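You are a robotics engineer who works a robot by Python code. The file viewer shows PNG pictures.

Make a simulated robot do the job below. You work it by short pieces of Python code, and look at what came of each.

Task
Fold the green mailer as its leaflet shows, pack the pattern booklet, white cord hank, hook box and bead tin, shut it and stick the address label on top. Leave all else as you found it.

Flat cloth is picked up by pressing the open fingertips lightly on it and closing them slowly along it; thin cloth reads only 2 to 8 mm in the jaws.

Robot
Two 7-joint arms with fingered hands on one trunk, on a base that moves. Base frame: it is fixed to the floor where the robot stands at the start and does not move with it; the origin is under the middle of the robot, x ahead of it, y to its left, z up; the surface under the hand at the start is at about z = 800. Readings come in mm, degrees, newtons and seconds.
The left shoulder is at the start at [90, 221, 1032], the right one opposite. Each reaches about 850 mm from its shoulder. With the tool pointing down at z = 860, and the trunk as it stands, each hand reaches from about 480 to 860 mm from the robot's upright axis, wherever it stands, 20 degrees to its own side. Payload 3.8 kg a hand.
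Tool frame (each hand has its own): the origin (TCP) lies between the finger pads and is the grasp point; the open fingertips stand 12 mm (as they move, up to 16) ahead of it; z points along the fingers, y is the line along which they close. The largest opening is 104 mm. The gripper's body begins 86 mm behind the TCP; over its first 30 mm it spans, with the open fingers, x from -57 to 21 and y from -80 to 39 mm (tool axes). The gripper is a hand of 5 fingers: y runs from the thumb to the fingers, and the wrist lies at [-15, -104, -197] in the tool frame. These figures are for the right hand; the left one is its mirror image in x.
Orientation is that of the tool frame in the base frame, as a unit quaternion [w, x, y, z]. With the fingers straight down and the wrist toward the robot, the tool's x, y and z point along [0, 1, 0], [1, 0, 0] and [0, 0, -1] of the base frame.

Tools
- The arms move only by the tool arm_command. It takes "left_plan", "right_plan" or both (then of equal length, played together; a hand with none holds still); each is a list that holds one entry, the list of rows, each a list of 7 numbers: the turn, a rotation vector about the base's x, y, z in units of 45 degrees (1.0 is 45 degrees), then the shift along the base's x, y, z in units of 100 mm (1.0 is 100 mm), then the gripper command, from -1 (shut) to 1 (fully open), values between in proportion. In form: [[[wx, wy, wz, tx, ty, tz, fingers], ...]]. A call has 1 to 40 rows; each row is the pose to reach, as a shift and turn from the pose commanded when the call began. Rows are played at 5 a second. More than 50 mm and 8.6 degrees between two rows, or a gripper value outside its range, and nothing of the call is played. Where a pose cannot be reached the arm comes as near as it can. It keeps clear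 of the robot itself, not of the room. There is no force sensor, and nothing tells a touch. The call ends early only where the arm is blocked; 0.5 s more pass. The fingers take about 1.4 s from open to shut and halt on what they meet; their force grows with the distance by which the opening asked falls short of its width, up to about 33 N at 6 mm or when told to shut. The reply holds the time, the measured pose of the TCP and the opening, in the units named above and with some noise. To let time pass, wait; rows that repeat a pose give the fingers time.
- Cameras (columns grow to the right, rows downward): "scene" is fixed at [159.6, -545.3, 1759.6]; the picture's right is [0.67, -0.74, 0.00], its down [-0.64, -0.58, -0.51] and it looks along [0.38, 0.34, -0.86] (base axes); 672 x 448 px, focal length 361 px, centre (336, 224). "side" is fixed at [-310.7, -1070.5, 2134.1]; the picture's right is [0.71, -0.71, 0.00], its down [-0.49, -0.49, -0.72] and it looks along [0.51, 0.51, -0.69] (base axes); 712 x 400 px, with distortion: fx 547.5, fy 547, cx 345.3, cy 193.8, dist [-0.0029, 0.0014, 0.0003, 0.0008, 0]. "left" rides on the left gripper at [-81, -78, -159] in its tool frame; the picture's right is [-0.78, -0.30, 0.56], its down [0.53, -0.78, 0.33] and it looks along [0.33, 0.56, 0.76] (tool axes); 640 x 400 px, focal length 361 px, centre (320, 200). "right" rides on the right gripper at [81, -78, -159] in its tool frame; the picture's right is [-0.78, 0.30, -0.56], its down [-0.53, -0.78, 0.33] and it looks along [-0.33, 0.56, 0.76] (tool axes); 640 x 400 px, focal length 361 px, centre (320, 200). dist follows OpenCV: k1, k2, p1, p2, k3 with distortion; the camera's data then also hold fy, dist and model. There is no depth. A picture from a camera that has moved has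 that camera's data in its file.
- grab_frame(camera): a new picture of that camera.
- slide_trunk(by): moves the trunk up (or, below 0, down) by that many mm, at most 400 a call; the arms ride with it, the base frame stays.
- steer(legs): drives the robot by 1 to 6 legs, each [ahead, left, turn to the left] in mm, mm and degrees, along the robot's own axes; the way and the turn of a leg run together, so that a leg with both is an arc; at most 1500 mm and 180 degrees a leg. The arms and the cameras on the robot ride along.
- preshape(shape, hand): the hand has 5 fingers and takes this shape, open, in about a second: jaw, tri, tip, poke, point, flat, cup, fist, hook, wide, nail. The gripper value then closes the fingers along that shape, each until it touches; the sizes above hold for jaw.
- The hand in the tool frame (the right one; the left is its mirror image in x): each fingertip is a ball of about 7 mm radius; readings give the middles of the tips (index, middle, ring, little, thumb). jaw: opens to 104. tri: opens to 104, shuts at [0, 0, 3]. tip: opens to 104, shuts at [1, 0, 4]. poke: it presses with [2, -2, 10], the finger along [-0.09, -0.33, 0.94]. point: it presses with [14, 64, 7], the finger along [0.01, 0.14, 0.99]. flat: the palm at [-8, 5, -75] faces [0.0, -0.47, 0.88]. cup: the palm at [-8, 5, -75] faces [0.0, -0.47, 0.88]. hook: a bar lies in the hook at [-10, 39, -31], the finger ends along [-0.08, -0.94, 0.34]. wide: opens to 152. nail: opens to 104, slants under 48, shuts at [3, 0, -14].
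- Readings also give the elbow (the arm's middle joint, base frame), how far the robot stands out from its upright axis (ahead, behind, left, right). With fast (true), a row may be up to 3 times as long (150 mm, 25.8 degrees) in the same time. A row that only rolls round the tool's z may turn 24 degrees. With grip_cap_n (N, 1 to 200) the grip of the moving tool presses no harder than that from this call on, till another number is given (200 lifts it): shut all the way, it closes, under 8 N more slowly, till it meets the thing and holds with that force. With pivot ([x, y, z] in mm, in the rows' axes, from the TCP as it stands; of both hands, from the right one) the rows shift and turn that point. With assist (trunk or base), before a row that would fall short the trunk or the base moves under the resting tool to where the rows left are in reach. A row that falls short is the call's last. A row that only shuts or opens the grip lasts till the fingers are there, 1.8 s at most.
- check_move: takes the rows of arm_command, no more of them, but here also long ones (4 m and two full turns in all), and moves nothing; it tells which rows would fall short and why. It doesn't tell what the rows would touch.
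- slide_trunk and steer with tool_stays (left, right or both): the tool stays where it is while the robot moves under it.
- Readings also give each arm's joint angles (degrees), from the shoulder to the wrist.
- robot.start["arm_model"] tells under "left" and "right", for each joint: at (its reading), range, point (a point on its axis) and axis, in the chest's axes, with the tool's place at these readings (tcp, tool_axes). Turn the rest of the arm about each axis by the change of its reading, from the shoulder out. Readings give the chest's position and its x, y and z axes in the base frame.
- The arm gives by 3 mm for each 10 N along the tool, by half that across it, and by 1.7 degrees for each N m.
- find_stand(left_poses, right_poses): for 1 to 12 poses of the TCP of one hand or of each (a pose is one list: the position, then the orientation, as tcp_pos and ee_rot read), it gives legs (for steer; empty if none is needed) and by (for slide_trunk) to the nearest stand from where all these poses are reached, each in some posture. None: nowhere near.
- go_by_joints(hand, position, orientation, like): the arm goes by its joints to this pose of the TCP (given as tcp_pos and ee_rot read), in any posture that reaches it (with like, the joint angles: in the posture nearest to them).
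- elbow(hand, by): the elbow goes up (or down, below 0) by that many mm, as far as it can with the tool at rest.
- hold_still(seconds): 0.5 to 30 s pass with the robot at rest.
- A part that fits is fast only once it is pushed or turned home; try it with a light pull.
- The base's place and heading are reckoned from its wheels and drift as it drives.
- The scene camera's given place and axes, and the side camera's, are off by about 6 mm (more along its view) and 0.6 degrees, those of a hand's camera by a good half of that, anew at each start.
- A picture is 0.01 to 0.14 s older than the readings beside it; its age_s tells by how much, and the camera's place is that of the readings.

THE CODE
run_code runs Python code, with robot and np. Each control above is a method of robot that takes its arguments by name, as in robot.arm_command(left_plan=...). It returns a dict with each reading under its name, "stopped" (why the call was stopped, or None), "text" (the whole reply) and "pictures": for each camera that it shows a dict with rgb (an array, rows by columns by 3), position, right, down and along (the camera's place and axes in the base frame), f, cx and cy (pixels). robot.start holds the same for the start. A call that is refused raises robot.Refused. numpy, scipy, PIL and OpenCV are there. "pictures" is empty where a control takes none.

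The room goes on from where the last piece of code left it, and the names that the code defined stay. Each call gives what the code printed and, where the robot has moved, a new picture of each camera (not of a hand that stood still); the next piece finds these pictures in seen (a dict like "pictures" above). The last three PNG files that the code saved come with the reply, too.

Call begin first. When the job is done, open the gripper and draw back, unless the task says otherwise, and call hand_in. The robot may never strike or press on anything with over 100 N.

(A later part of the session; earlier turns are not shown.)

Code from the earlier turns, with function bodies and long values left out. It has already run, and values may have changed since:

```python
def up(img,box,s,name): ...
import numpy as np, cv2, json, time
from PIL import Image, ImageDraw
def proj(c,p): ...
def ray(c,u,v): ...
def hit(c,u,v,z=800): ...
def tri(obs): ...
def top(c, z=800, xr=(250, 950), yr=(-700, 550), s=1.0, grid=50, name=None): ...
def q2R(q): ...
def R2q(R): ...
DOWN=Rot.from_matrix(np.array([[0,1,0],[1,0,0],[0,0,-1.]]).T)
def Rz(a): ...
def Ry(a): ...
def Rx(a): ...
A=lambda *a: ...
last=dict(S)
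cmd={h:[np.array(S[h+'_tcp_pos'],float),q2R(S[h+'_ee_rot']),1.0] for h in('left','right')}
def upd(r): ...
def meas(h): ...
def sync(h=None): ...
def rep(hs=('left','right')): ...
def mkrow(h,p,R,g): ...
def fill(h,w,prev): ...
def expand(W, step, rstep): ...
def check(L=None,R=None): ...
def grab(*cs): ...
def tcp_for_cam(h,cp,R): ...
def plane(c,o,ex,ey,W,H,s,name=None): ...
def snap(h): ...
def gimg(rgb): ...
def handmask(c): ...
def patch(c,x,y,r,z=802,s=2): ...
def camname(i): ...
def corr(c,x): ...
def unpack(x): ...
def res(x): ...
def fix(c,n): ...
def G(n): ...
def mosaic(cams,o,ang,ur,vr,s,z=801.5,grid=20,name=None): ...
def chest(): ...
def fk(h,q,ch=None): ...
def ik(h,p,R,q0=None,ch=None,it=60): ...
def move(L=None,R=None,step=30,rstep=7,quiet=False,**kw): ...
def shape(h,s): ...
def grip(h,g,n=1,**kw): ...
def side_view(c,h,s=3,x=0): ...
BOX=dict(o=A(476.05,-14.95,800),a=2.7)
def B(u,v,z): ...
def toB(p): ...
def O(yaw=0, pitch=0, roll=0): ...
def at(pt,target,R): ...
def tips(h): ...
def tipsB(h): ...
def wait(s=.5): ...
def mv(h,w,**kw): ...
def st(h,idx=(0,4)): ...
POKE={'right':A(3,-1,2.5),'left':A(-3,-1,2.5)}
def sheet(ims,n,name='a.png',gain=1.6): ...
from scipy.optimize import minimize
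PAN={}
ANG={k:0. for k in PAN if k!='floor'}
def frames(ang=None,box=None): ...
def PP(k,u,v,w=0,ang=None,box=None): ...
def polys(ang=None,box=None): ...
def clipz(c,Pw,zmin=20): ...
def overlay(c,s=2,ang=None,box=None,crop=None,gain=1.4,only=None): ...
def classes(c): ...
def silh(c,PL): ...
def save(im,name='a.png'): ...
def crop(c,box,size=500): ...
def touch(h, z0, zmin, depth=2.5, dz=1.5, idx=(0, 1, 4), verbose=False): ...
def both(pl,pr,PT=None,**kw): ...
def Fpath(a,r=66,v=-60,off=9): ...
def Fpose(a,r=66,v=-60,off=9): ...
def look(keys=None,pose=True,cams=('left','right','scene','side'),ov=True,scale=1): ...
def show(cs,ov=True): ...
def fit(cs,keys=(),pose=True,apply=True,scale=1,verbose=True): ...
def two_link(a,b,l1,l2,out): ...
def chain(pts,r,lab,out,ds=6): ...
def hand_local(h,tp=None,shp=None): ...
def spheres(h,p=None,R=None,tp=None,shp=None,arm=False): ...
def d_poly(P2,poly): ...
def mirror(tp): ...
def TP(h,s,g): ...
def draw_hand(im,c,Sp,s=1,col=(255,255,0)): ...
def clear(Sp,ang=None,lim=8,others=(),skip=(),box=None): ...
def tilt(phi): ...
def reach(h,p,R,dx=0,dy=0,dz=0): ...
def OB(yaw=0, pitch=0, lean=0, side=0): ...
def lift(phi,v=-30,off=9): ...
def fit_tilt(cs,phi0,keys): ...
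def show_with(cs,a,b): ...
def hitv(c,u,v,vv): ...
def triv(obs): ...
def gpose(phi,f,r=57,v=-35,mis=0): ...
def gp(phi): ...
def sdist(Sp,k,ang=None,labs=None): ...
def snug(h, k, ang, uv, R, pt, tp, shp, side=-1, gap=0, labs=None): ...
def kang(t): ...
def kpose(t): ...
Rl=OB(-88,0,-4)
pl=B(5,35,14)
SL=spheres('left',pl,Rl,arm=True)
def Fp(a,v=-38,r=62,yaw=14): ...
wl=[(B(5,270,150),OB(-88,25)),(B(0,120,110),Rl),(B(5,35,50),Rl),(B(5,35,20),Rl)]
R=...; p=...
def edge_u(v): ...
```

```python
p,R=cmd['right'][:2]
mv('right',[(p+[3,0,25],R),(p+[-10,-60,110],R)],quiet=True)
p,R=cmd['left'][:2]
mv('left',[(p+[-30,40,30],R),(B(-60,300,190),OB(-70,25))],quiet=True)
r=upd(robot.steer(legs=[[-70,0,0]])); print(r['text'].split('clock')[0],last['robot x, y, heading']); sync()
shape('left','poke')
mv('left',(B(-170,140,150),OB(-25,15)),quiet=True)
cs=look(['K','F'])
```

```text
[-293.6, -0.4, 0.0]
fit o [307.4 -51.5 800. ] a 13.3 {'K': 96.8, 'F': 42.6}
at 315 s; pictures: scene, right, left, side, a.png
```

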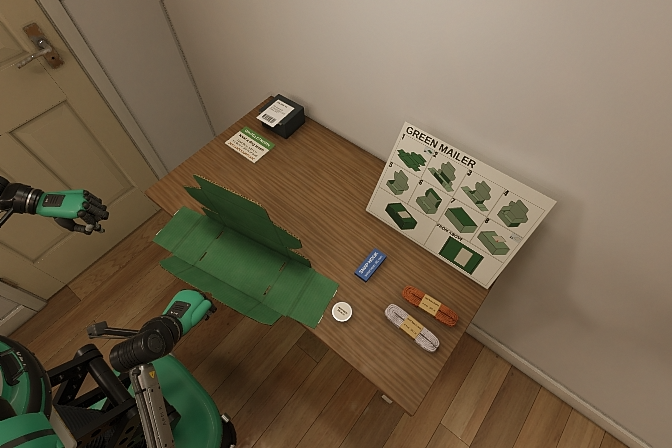

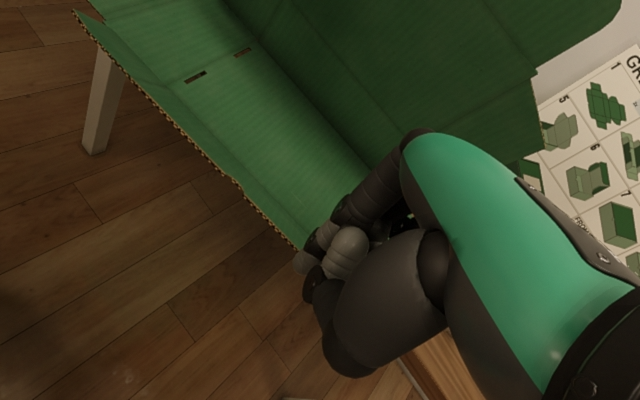

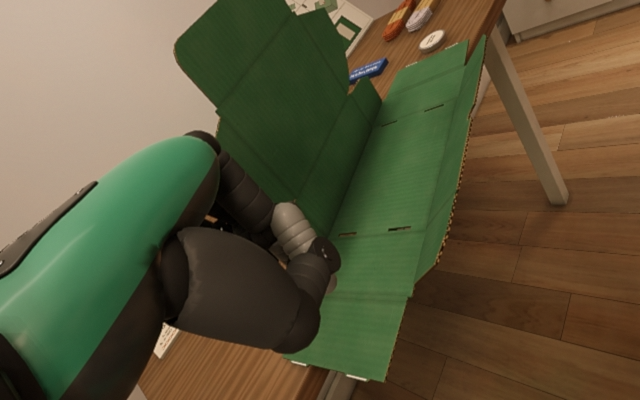

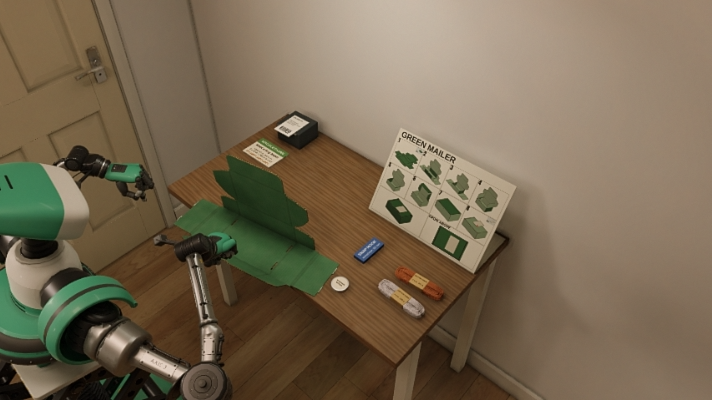

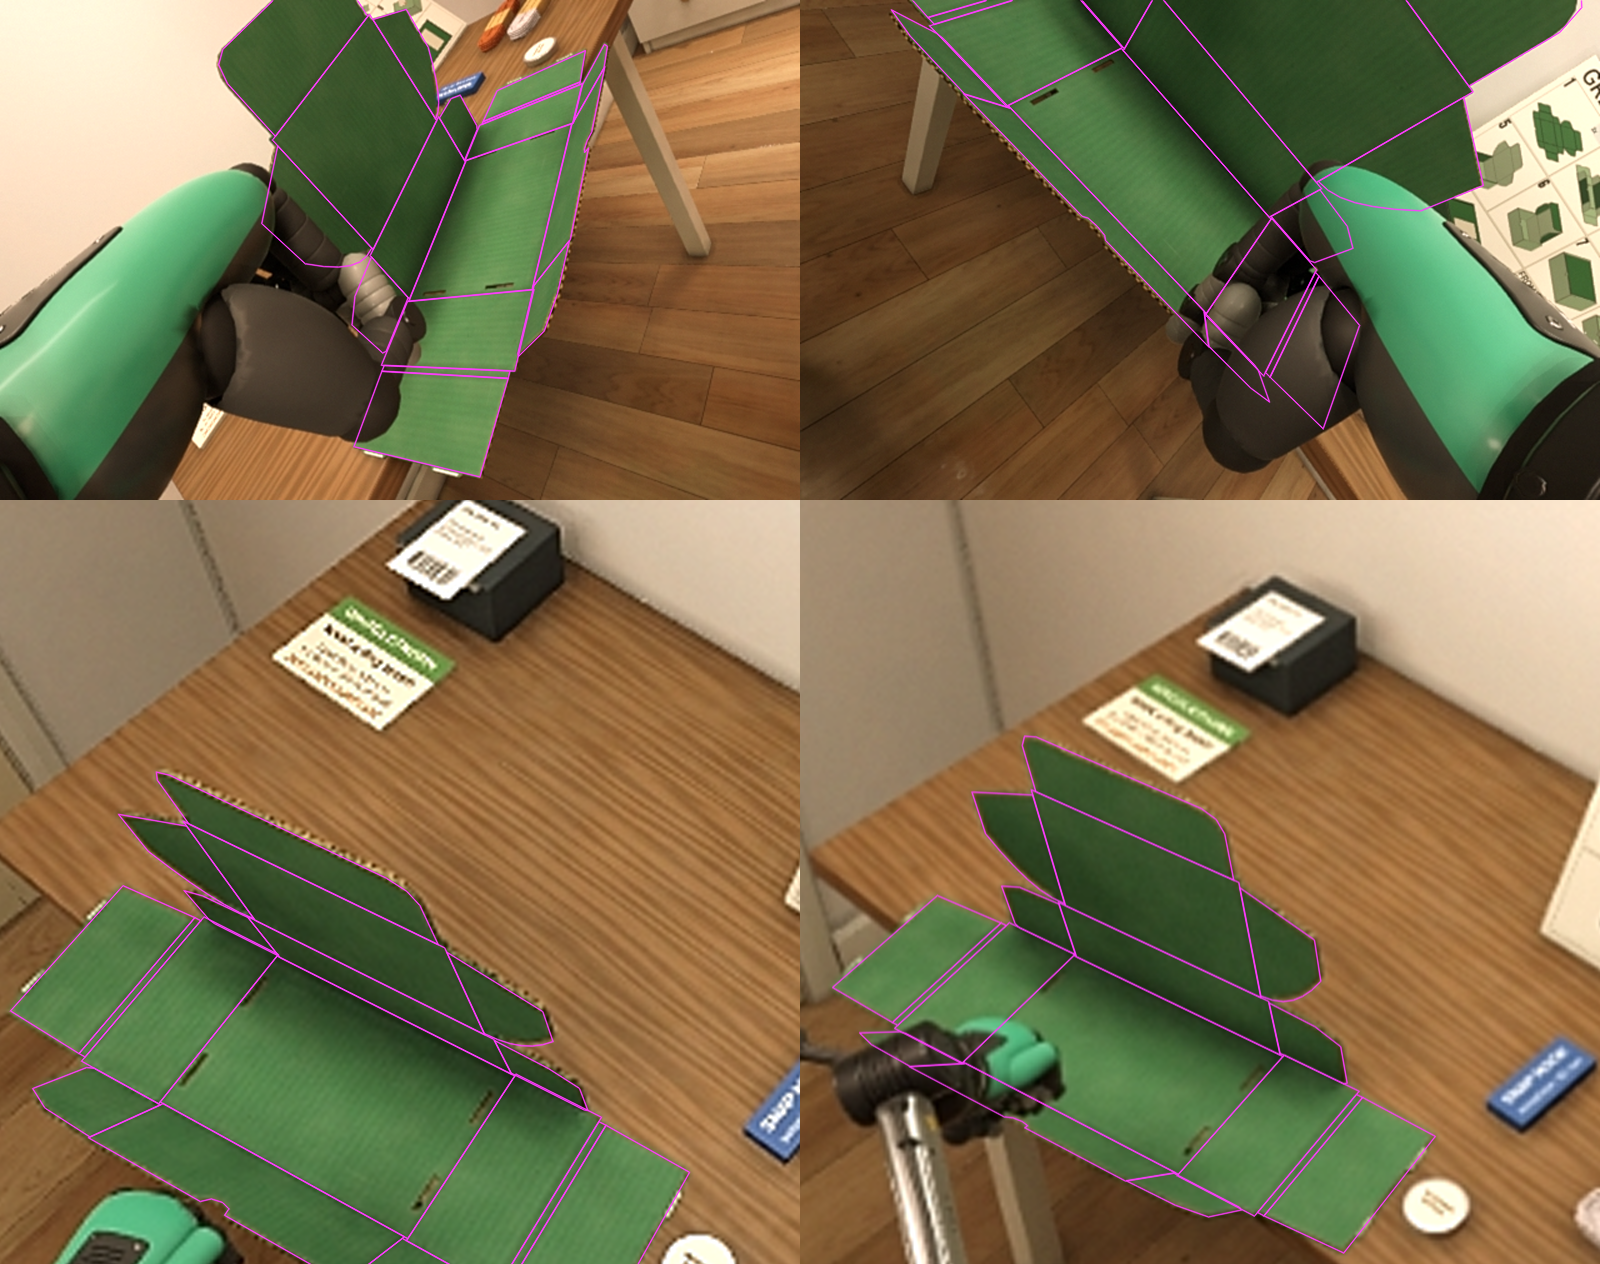

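```python
print(last['mtext'][:900]); rep(); st('left',(0,1,2,3,4)); print(toB(meas('left')[0]))
```

```text
clock: 315.4
left_tcp_pos: [110.7, 185.6, 980.9]
left_ee_rot: [0.184, 0.908, 0.371, 0.067]
left_finger_gap: 0.0
left_shape: poke
left_fingertips: [[-3.6, -9.6, -0.8], [8.9, -2.8, -47.3], [25.1, -7.3, -54.3], [37.4, -8.9, -60.6], [-16.7, 7.1, -39.3]]
left_joint angles: [-3.3, 57.8, 27.9, 143.9, 85.7, -61.8, -6.1]
left_elbow: [-235.6, 477.0, 961.4]
left hand out of reach, approached as far as the arm can: row 2 (row 2: joint 4 at its end (1 is at the shoulder); short by 9.0 mm and 2.0 degrees)
right_tcp_pos: [121.8, -155.1, 957.7]
right_ee_rot: [0.01, 0.507, 0.862, 0.016]
right_finger_gap: 0.2
right_shape: poke
right_fingertips: [[2.2, 0.5, 3.6], [-8.7, -3.8, -47.2], [-25.0, -6.8, -55.8], [-38.1, -7.6, -61.7], [5.9, -2.2, -40.5]]
right_joint angles: [66.8, 73.7, -44.5, 141.1, 71.8, -72.4, 35.4]
right_elbow: [-134.5, -498.6, 1064.3]
left joints allow a turn about the tool's z of: [200.0, 0.
left p [110.7 185.6 980.9] err [  1.5 140.3  30.9] rerr [ -4.4  -6.3 -34. ] gap 0.0 poke J [-3, 58, 28, 144, 86, -62, -6] elb [-236, 477, 961]
right p [ 121.8 -155.1  957.7] err [-0.6  0.9  0.6] rerr [-0.1 -0.1 -0. ] gap 0.2 poke J [67, 74, -44, 141, 72, -72, 35] elb [-134, -499, 1064]
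l cmd [-170.6  139.7  150. ] err [ 33.7 136.2  30.9] rot [ -4.4  -6.3 -34. ] gap 0.0 | i [-3.6, -9.6, -0.8] B[-144.8  281.9  178. ] | m [8.9, -2.8, -47.3] B[-139.4  298.6  223.4] | r [25.1, -7.3, -54.3] B[-129.   312.9  227.9] | l [37.4, -8.9, -60.6] B[-120.4  322.6  232.9] | t [-16.7, 7.1, -39.3] B[-155.1  275.   220.2]
[-136.91638438  275.95137362  180.9       ]
at 315 s; pictures: none, as the robot has not moved
```

```python
STD=('clock','left_','right_','trunk travel','robot x','stands out','chest ')
def extra(t): return [l for l in t.split('\n') if l.strip() and not l.startswith(STD) and 'allow a turn' not in l]
def move(L=None,R=None,step=30,rstep=7,quiet=False,**kw):
    W={}
    if L is not None: W['left']=L if isinstance(L,list) else [L]
    if R is not None: W['right']=R if isinstance(R,list) else [R]
    E=expand(W,step,rstep); n=len(next(iter(E.values()))); i=0; r=None
    while i<n:
        j=min(n,i+40)
        for h in E:
            for k in range(i,j):
                if np.degrees((E[h][k][1]*cmd[h][1].inv()).magnitude())>170: j=k;break
        args={h+'_plan':[[mkrow(h,*w) for w in E[h][i:j]]] for h in E}
        r=upd(robot.arm_command(**args,**kw)); last['mtext']=r['text']
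        for h in E: cmd[h]=list(E[h][j-1])
        ex=' | '.join(extra(r['text']))
        bad=r['stopped'] or 'short' in ex or 'reach' in ex or any(np.linalg.norm(meas(h)[0]-cmd[h][0])>16 for h in E)
        if bad:
            print('!!',r['stopped'],ex); rep(E.keys())
            for h in E:
                if r['stopped'] or (h+' hand') in ex or np.linalg.norm(meas(h)[0]-cmd[h][0])>16: sync(h)
            raise RuntimeError('move ended early')
        if ex: print('msg:',ex)
        i=j
    if not quiet: rep(E.keys())
    return True
sync('left')
def gbj(h,p,R,like=(90,55,-62,105,85,-72,5)):
    r=upd(robot.go_by_joints(hand=h,position=list(map(float,p)),orientation=R2q(R),like=list(like))); print(extra(r['text']),r['stopped']); sync(h); rep([h])
mv('left',(A(130,230,1000),),quiet=True)
gbj('left',A(150,230,1000),Rz(-40)*DOWN)
shape('left','jaw'); grip('left',1,2); shape('left','poke'); grip('left',1,2); print(last['left_fingertips'])
```

```text
[] None
left p [148.6 230.1 999.9] err [0. 0. 0.] rerr [0. 0. 0.] gap 0.0 poke J [68, 81, -39, 127, 94, -71, 5] elb [-162, 508, 1096]
[[-1.7, -0.5, 3.6], [8.9, -3.7, -46.6], [25.4, -7.3, -55.7], [37.3, -8.1, -61.5], [-6.1, -2.9, -41.0]]
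at 324 s; pictures: scene, left, side
```

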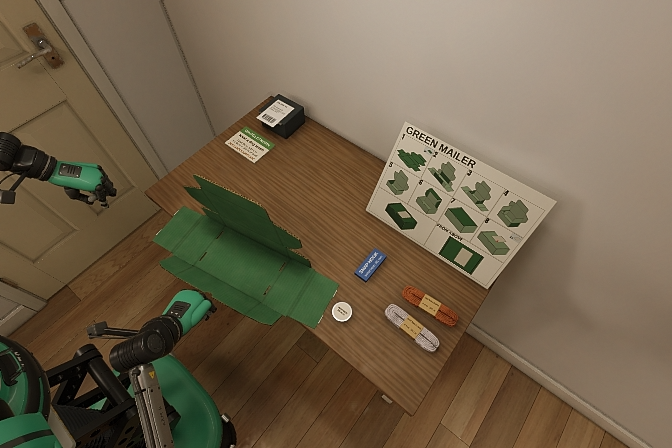

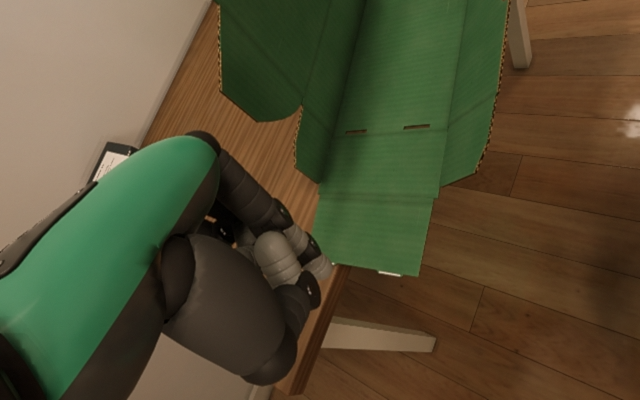

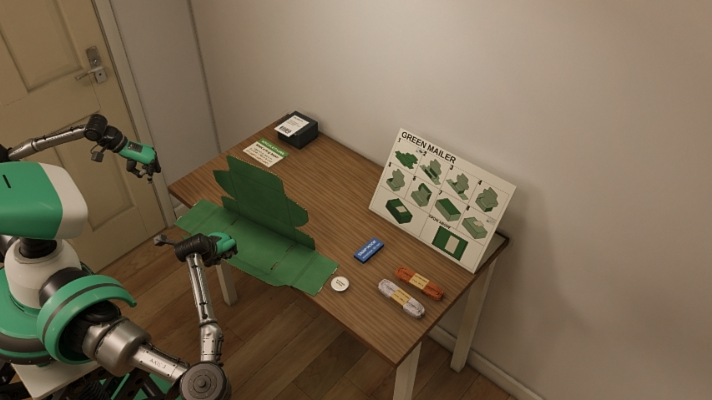

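```python
Rl=OB(-40,15)
w=[(at(POKE['left'],B(-100,240,90),Rl),Rl),(at(POKE['left'],B(-92,240,-10),Rl),Rl)]
for p,R in w: print(reach('left',p,R),clear(spheres('left',p,R),lim=15))
mv('left',w,quiet=True); rep(['left'])
tgt=A(278.2,-24.3,800)+Rz(2.7).apply([-72+41-10,232,-10])
print(toB(tgt))
mv('left',(at(POKE['left'],tgt,Rl),Rl),step=8,quiet=True)
mv('left',[(cmd['left'][0]+[-12,0,0],),(cmd['left'][0]+[-12,20,110],)],quiet=True)
BOX.update(o=A(318,-45,800),a=4)
cs=look(['K','F']); print([round(edge_u(v)) for v in(-280,-118,0,118,280)])
```

```text
ok[70, 82, -70, 142, 43, -45, 49] 
ok[57, 76, -76, 133, 20, -37, 58] index-iL+:10
left p [165.3 162.1 794.5] err [ 1.  -1.4  1.8] rerr [ 0.2  0.2 -0.2] gap 0.2 poke J [44, 75, -61, 133, 23, -39, 52] elb [-160, 498, 1031]
[-19.81948663 268.73911752 -10.        ]
fit o [323.4 -47.7 800. ] a 3.38 {'K': 96.2, 'F': 42.6}
[-47, -45, -44, -43, -41]
at 330 s; pictures: scene, left, side, a.png
```

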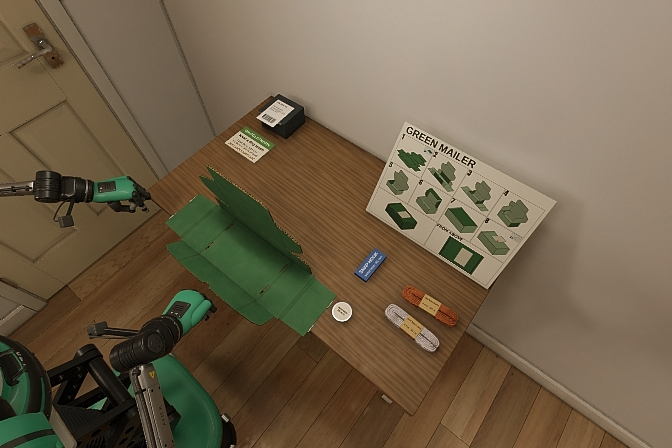

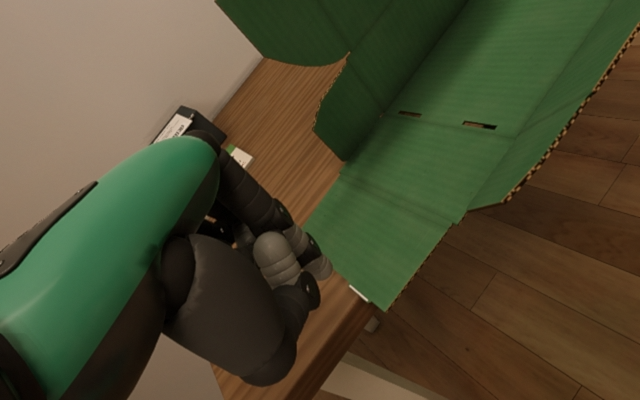

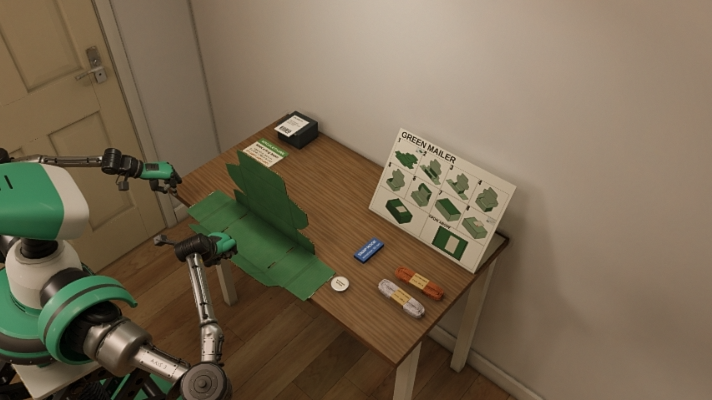

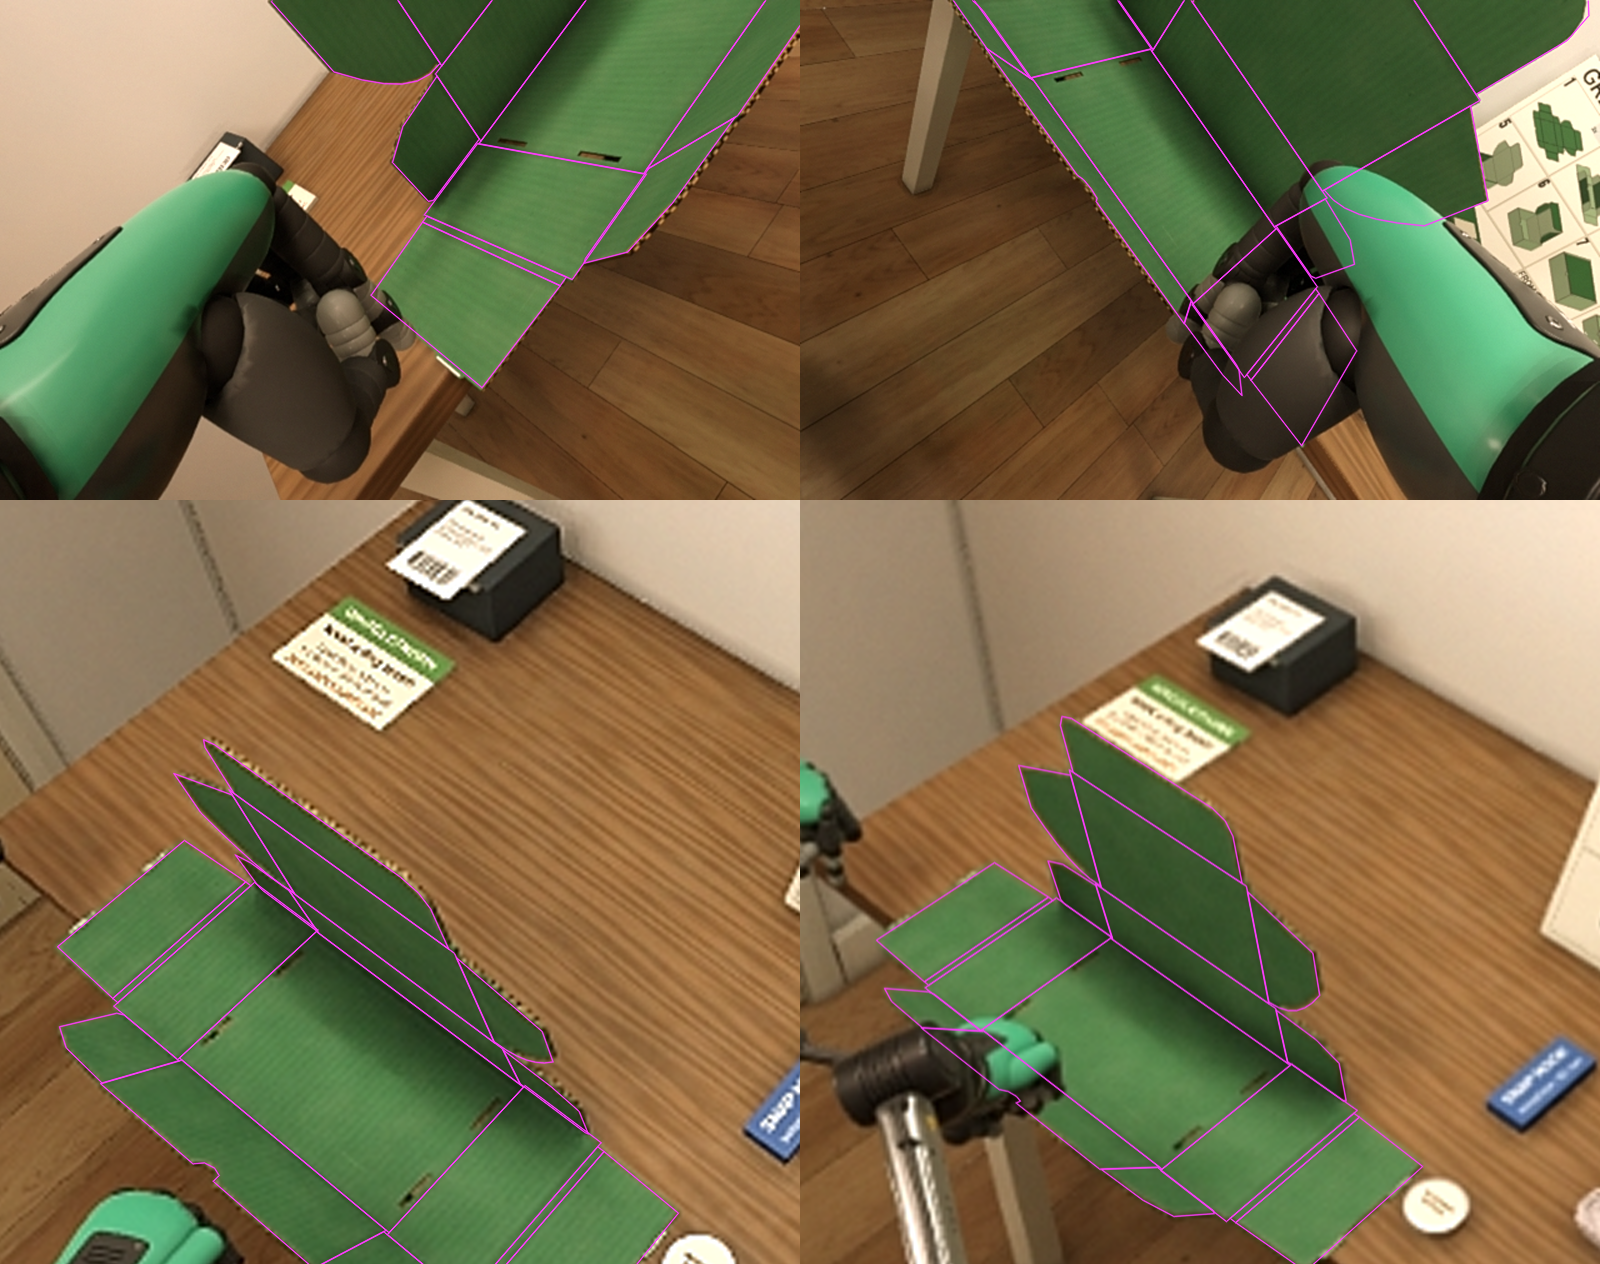

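```python
CR={'scene':(150,125,370,335),'side':(165,105,385,315)}
shape('left','jaw'); grip('left',.4,2)
Rl=OB(-84,0,-6); pl=B(2,35,14); SL=spheres('left',pl,Rl,arm=True)
wl=[(B(-25,200,120),OB(-75,5,-6)),(B(-10,60,100),Rl),(B(2,35,50),Rl),(B(2,35,20),Rl)]
for p,R in wl: print(reach('left',p,R),clear(spheres('left',p,R),others=[spheres('right')]))
for a in (42,60,90,110,130):
    p,R=Fp(a,yaw=20); print(a,reach('right',p,R),clear(spheres('right',p,R),{'F':a},others=[SL]),'||',clear(SL,{'F':a},skip=['floor','lid','dL','tuck']))
mv('left',wl,quiet=True); touch('left',13,4,depth=6); rep(['left'])
p,R=Fp(42,yaw=20); back=Rz(BOX['a']).apply([-15,0,0])
mv('right',[(p+back+[0,0,60],R),(p+back,R),(p,R)],quiet=True)
mv('right',[Fp(a,yaw=20) for a in range(48,91,6)],quiet=True); st('right',(0,)); st('left')
ANG['F']=90; cs=look([],cams=('scene','side','left'))
```

```text
ok[79, 52, -61, 93, 99, -63, -41] 
ok[86, 27, -69, 76, 92, -66, -39] 
ok[83, 21, -71, 69, 90, -62, -43] 
ok[81, 20, -72, 67, 89, -59, -45] index-floor+:6 thumb-floor+:6 thumb-table:8
42 ok[63, 65, -75, 135, 17, -53, 64] index-F-:2 || thumb-table:2
60 ok[67, 63, -74, 133, 22, -53, 61] index-F-:2 || thumb-table:2
90 ok[70, 58, -73, 125, 28, -51, 56] index-F-:-2 || thumb-table:2
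110 ok[71, 56, -73, 120, 30, -50, 53] index-F-:-2 middle-OTHER palm:39 || thumb-table:2
130 ok[71, 53, -73, 115, 31, -48, 51] index-F-:-2 index-OTHER index:31 || thumb-F+:5 thumb-table:2
l cmd [ 2. 35.  7.] err [1.  0.4 7.2] rot [ 0.2 -0.4 -0.3] gap 72.5 | i [-6.4, 45.3, 4.8] B[  1.7 -10.3   9.1] | m [11.3, 43.0, 3.9] B[18.9 -6.2 12. ] | t [-0.1, -44.9, 3.0] B[-1.2 80.1 10.8]
left p [324.3 -12.1 814.2] err [1.  0.5 7.2] rerr [ 0.2 -0.4 -0.3] gap 72.5 jaw J [78, 19, -68, 66, 85, -61, -46] elb [42, 292, 1004]
r cmd [-83.9 -40.8  65.7] err [-0.7  0.6  3.6] rot [0.  0.2 0. ] gap 0.2 | i [3.4, -2.7, 2.7] B[-87.3 -37.5  65.9]
l cmd [ 2. 35.  7.] err [1.1 0.6 8.9] rot [ 0.1 -0.4 -0.3] gap 70.8 | i [-6.0, 40.9, 4.3] B[ 1.7 -5.7 11.4] | t [0.0, -43.4, 3.7] B[-0.8 78.8 11.8]
fit o [321.9 -48.1 800. ] a 3.93 {}
at 343 s; pictures: scene, right, left, side, a.png
```

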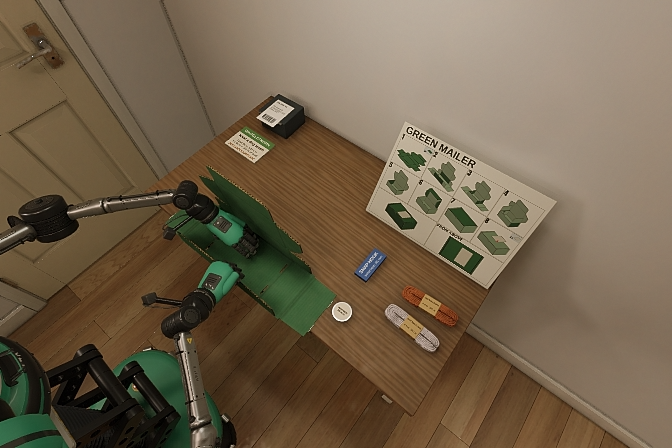

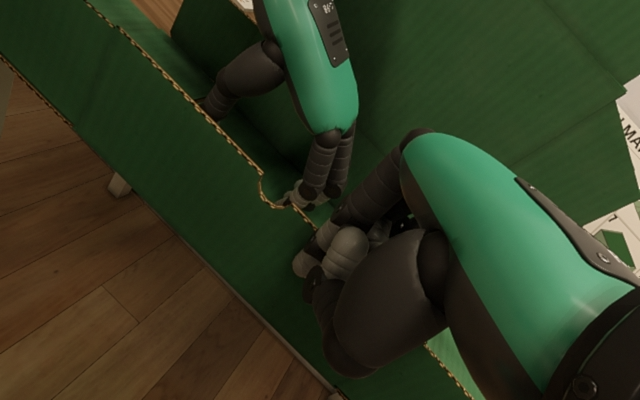

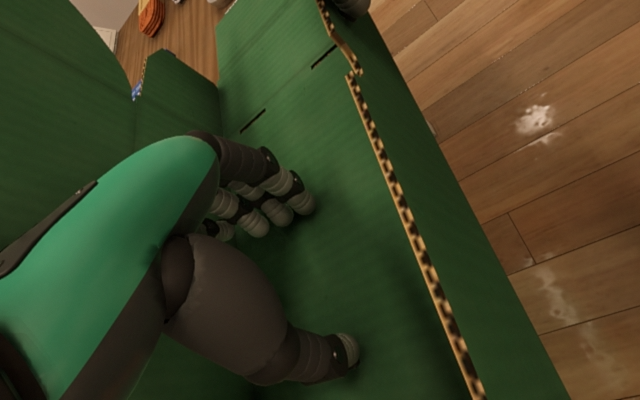

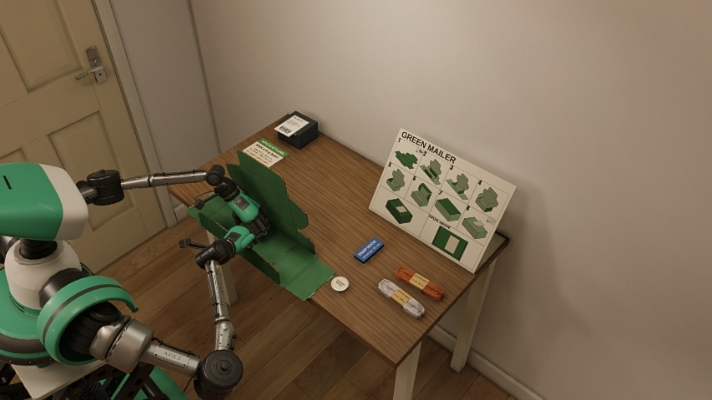

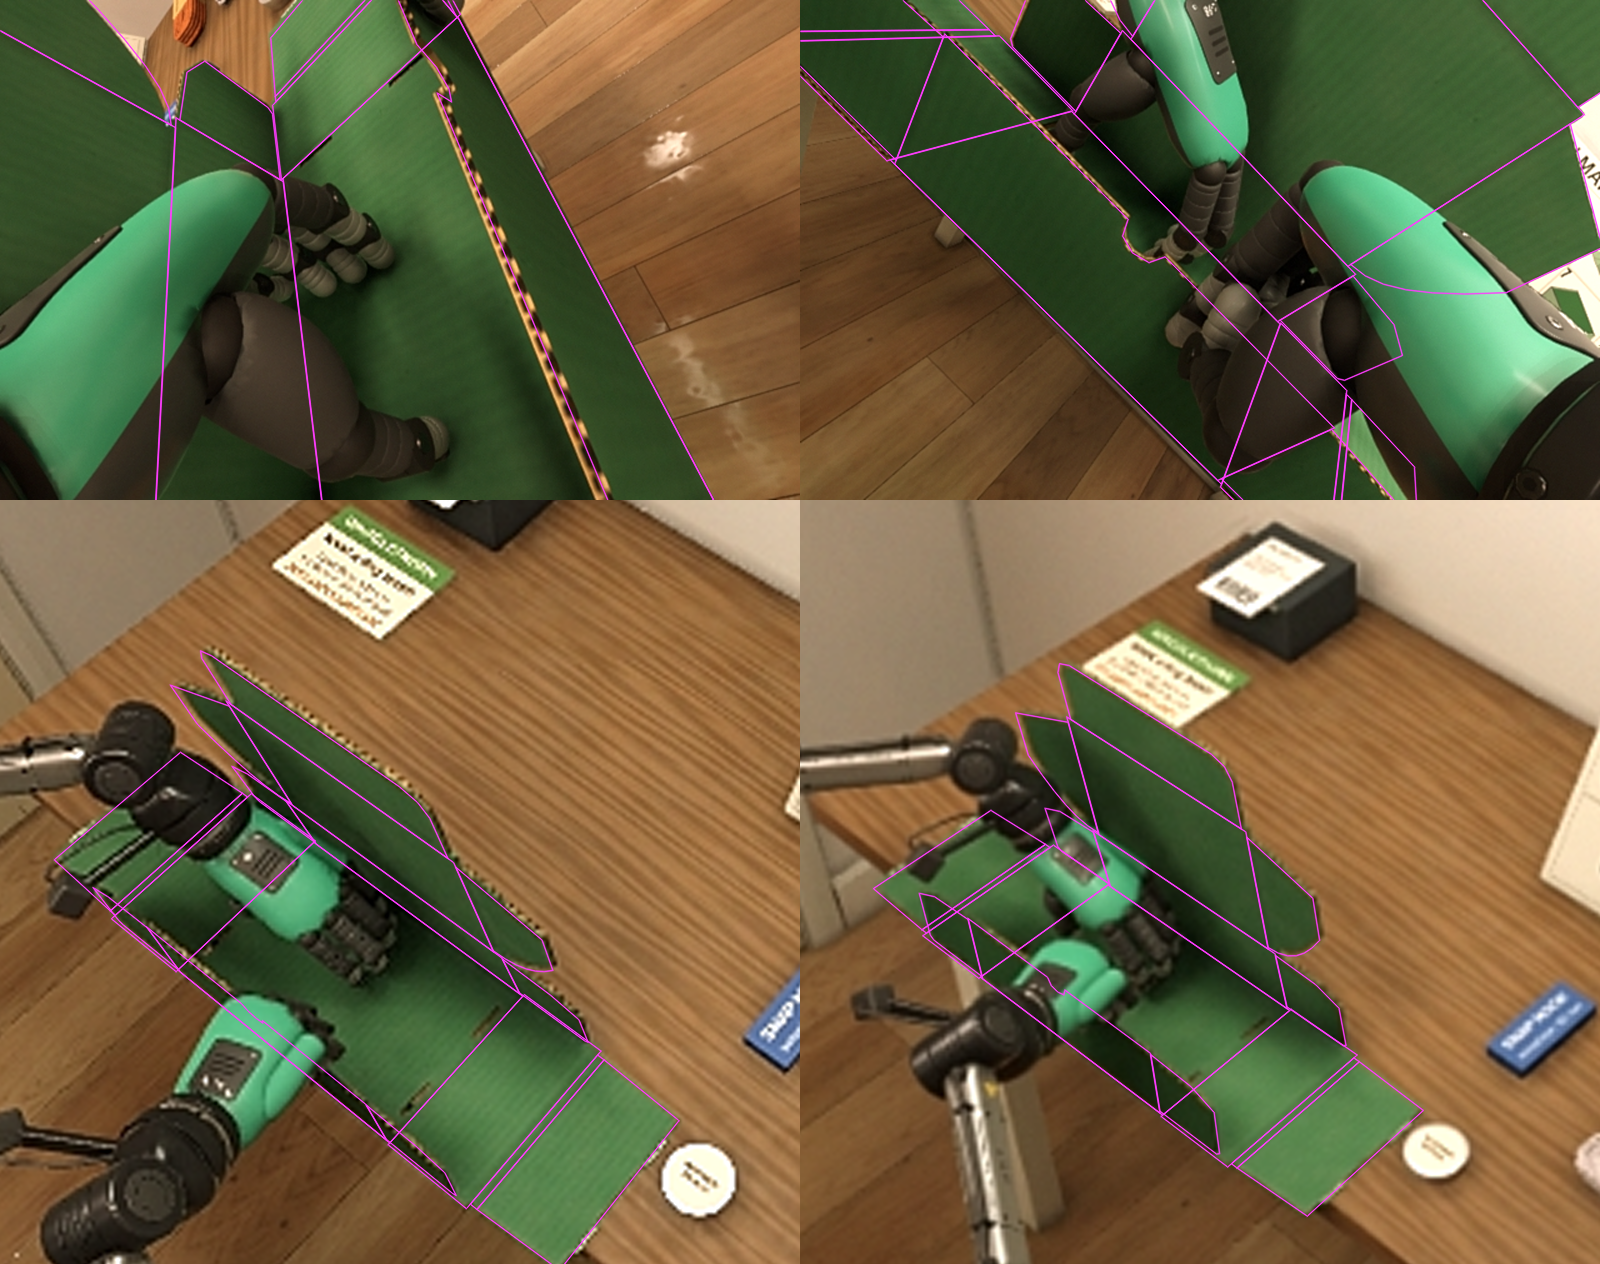

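```python
def free_edges(k):
    P_=np.array(PAN[k][3],float); out=[]
    hinges=[(np.array(v[1],float),np.array(v[2],float)) for n,v in PAN.items() if v[0] is not None and (n==k or v[0]==k)]
    for a,b in zip(P_,np.roll(P_,-1,0)):
        if any(abs((a-h)@d)<.1 and abs((b-h)@d)<.1 for h,d in hinges): continue
        n=max(2,int(np.linalg.norm(b-a)/2)); out+=list(a+(b-a)*np.linspace(0,1,n)[:,None])
    return np.c_[np.array(out),np.zeros(len(out))] if out else np.zeros((0,3))
FE={k:free_edges(k) for k in PAN}
def edgemap(c):
    f=c['rgb'].astype(np.float32); gi=(f[...,1]-f[...,0])/(f[...,1]+f[...,0]+10)
    k=np.ones((11,11),np.uint8) if 'hand' in c else np.ones((4,4),np.uint8)
    g,_=classes(c); near=cv2.dilate(g.astype(np.uint8),k)
    e=np.clip(cv2.morphologyEx(gi,cv2.MORPH_BLACKHAT,k),0,.3)*near
    return cv2.GaussianBlur(e,(0,0),2 if 'hand' in c else .9)
def fit(cs,keys=(),pose=True,apply=True,scale=1,verbose=True):
    keys=list(keys); data=[]
    for c in cs:
        g,w=classes(c); data.append((c,(w.astype(np.float32)-g.astype(np.float32))*(1 if 'hand' in c else 3),edgemap(c)))
    def mk(x):
        box=dict(BOX)
        if pose: box['o']=BOX['o']+[x[0],x[1],0]; box['a']=BOX['a']+x[2]/3; x=x[3:]
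        return {k:ANG[k]+x[i] for i,k in enumerate(keys)},box
    def cost(x):
        a,b=mk(x); PL=polys(a,b); T=frames(a,b); s=0
        E=np.vstack([FE[k]@T[k][0].T+T[k][1] for k in PAN])
        for c,W,e in data:
            s+=float(cv2.multiply(silh(c,PL),W,dtype=cv2.CV_32F).sum())/255
            Ev=E[(E-c['position'])@c['along']>30]; uv=proj(c,Ev).astype(np.float32)-.5
            if len(uv): s-=float(cv2.remap(e,uv[None,:,0],uv[None,:,1],cv2.INTER_LINEAR).sum())*(100 if 'hand' in c else 40)
        return s
    n=len(keys)+3*pose; x=np.zeros(n); off=3*pose
    for rnd in range(2):
        for i in range(len(keys)):
            cand=np.arange(-15*scale,15*scale+.1,2.5) if rnd==0 else np.arange(-5,5.1,1)
            vals=[cost(x+d*np.eye(n)[off+i])+abs(d)*2 for d in cand]; x[off+i]+=cand[int(np.argmin(vals))]
        s=(6*scale,2)[rnd]
        x=minimize(cost,x,method='Nelder-Mead',options=dict(initial_simplex=np.vstack([x]+[x+s*np.eye(n)[i] for i in range(n)]),xatol=.3,fatol=5,maxfev=45*n)).x
    ang,box=mk(x)
    if apply: ANG.update({k:float(v) for k,v in ang.items()}); BOX.update(box)
    if verbose: print('fit o',box['o'].round(1),'a',round(box['a'],2),{k:round(float(v),1) for k,v in ang.items()})
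mv('right',[Fp(a,yaw=20,r=60) for a in range(95,131,5)],quiet=True); st('right',(0,)); st('left')
ANG['F']=130; cs=look(['F'])
mv('right',[Fp(a,yaw=20) for a in range(124,70,-6)],quiet=True); wait(2)
ANG['F']=90; cs=look(['F','K'])
```

```text
r cmd [-43.3 -40.8  55.1] err [-1.7  0.6  3.8] rot [ 0.   0.1 -0. ] gap 0.2 | i [2.4, 0.2, 2.8] B[-44.7 -37.5  56.3]
l cmd [ 3.9 35.3  7. ] err [ 0.8 -1.1  8.4] rot [ 0.1 -0.5 -0.2] gap 72.1 | i [-6.5, 44.5, 4.2] B[  2.8 -10.7  11. ] | t [-0.6, -45.1, 3.1] B[ 0.3 79.1 11.8]
fit o [329.1 -46.3 800. ] a 7.62 {'F': 123.5}
fit o [334.9 -44.9 800. ] a 7.87 {'F': 78.4, 'K': 96.1}
at 350 s; pictures: scene, right, side, a.png
```

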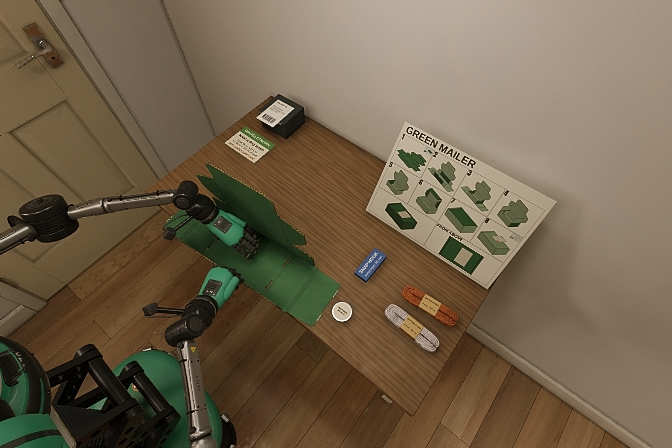

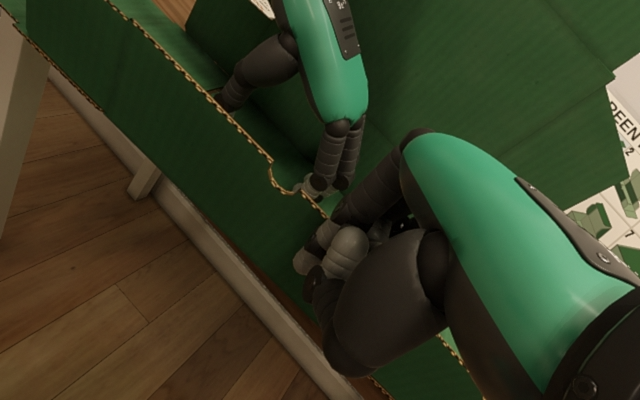

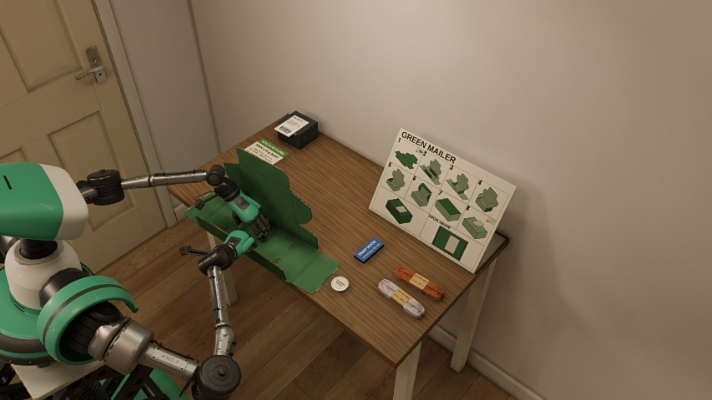

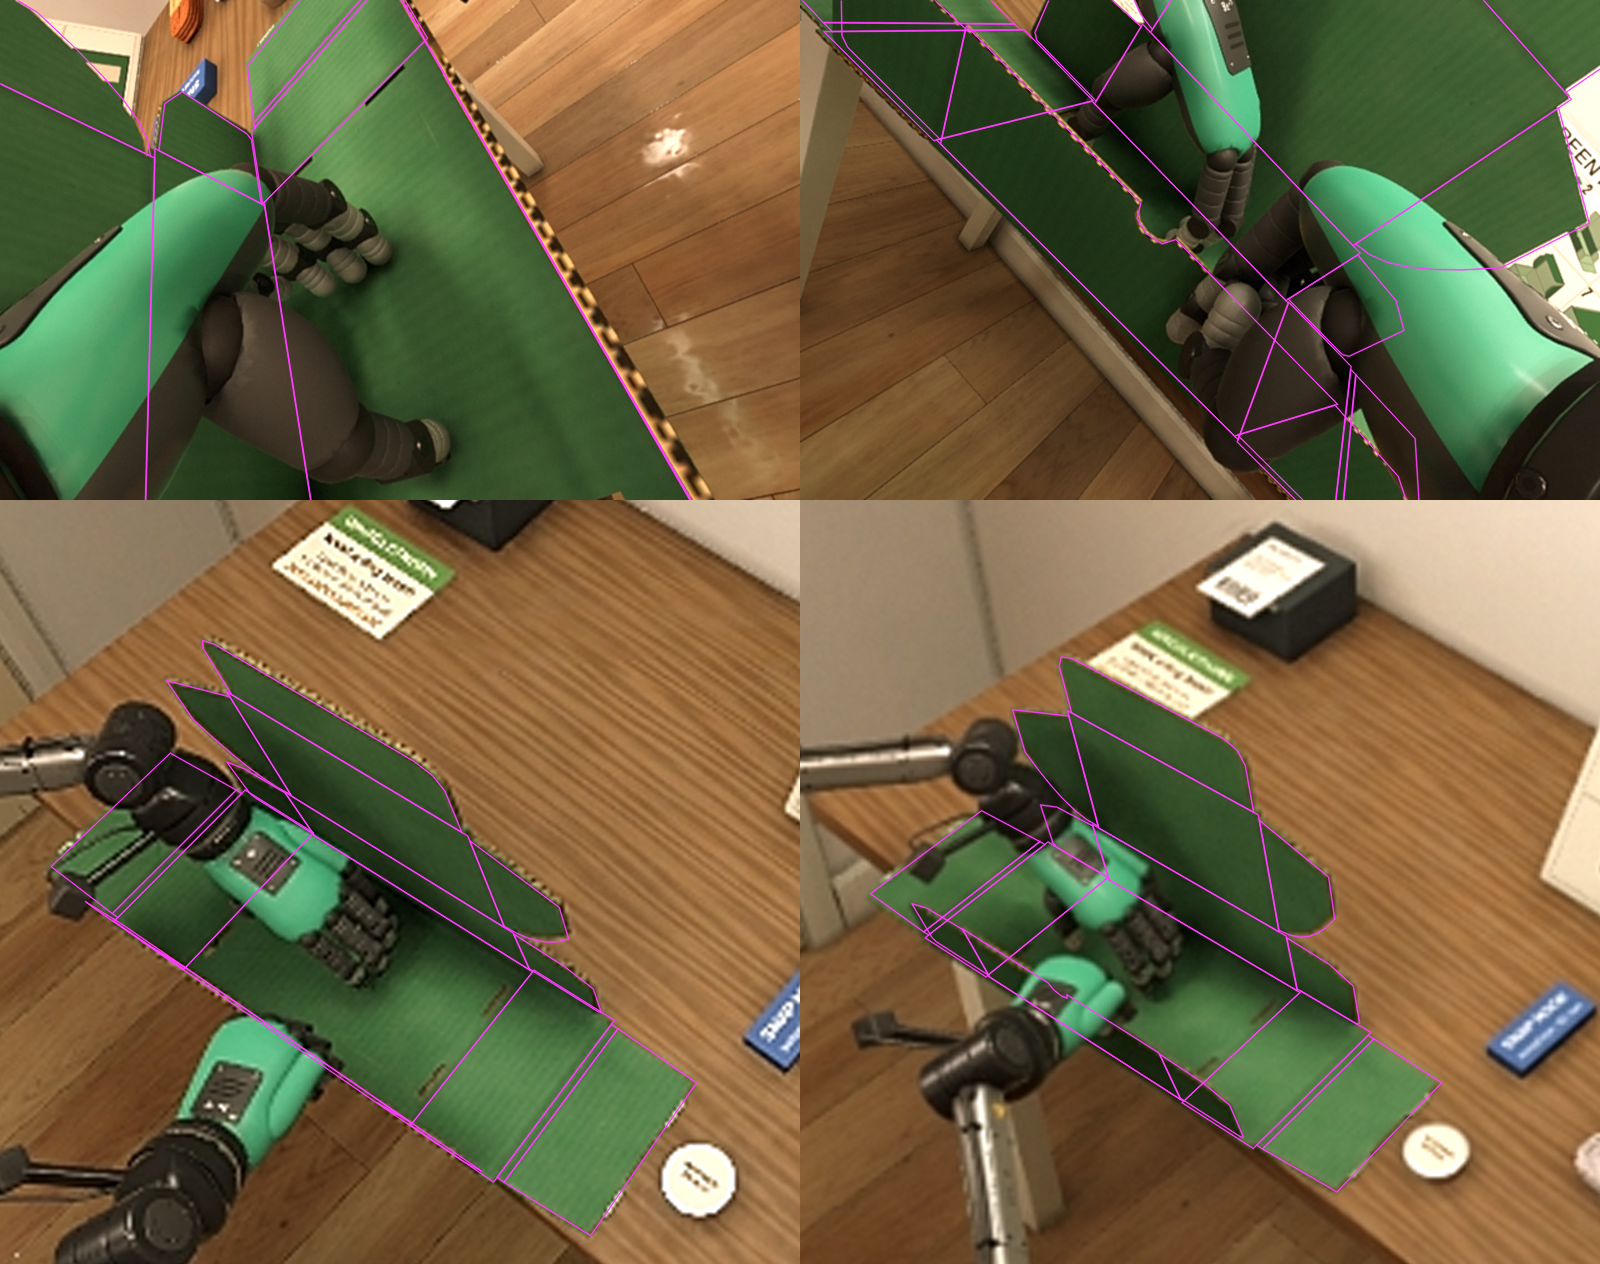

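```python
mv('right',[Fp(70,yaw=20)],quiet=True)
Rl=OB(-86,0,-3)
mv('left',[(cmd['left'][0]+[0,0,18],),(B(15,28,24),Rl),(B(15,28,16),Rl)],quiet=True); touch('left',10,3,depth=7.5)
SL=spheres('left'); print(clear(SL,{'F':138},skip=['floor'],lim=12))
p,R=Fp(138,yaw=20); print(clear(spheres('right',p,R),{'F':138},others=[SL]))
mv('right',[Fp(a,yaw=20,r=60) for a in list(range(80,138,10))+[140,141,141,130,115,100,85,72]],quiet=True); wait(1)
ANG['F']=90; cs=look(['F','K'])
```

```text
l cmd [15. 28.  7.] err [ 0.4 -1.7  7.8] rot [ 0.1 -0.4 -0.3] gap 75.6 | i [-5.8, 43.5, 4.0] B[ 12.7 -17.5  10.6] | m [11.7, 43.6, 3.9] B[ 30.1 -16.4  11.8] | t [0.4, -45.5, 3.0] B[13.  71.7 11.6]
little-K+:3 little-lid+:3 palm-lid+:-2 wrist-lid+:-6 wrist-tuck+:-2 wrist-dL+:-14 index-table:3
index-F-:-1 middle-OTHER index:23
fit o [337.1 -44.8 800. ] a 8.82 {'F': 88.5, 'K': 92.9}
at 358 s; pictures: scene, left, side, a.png
```

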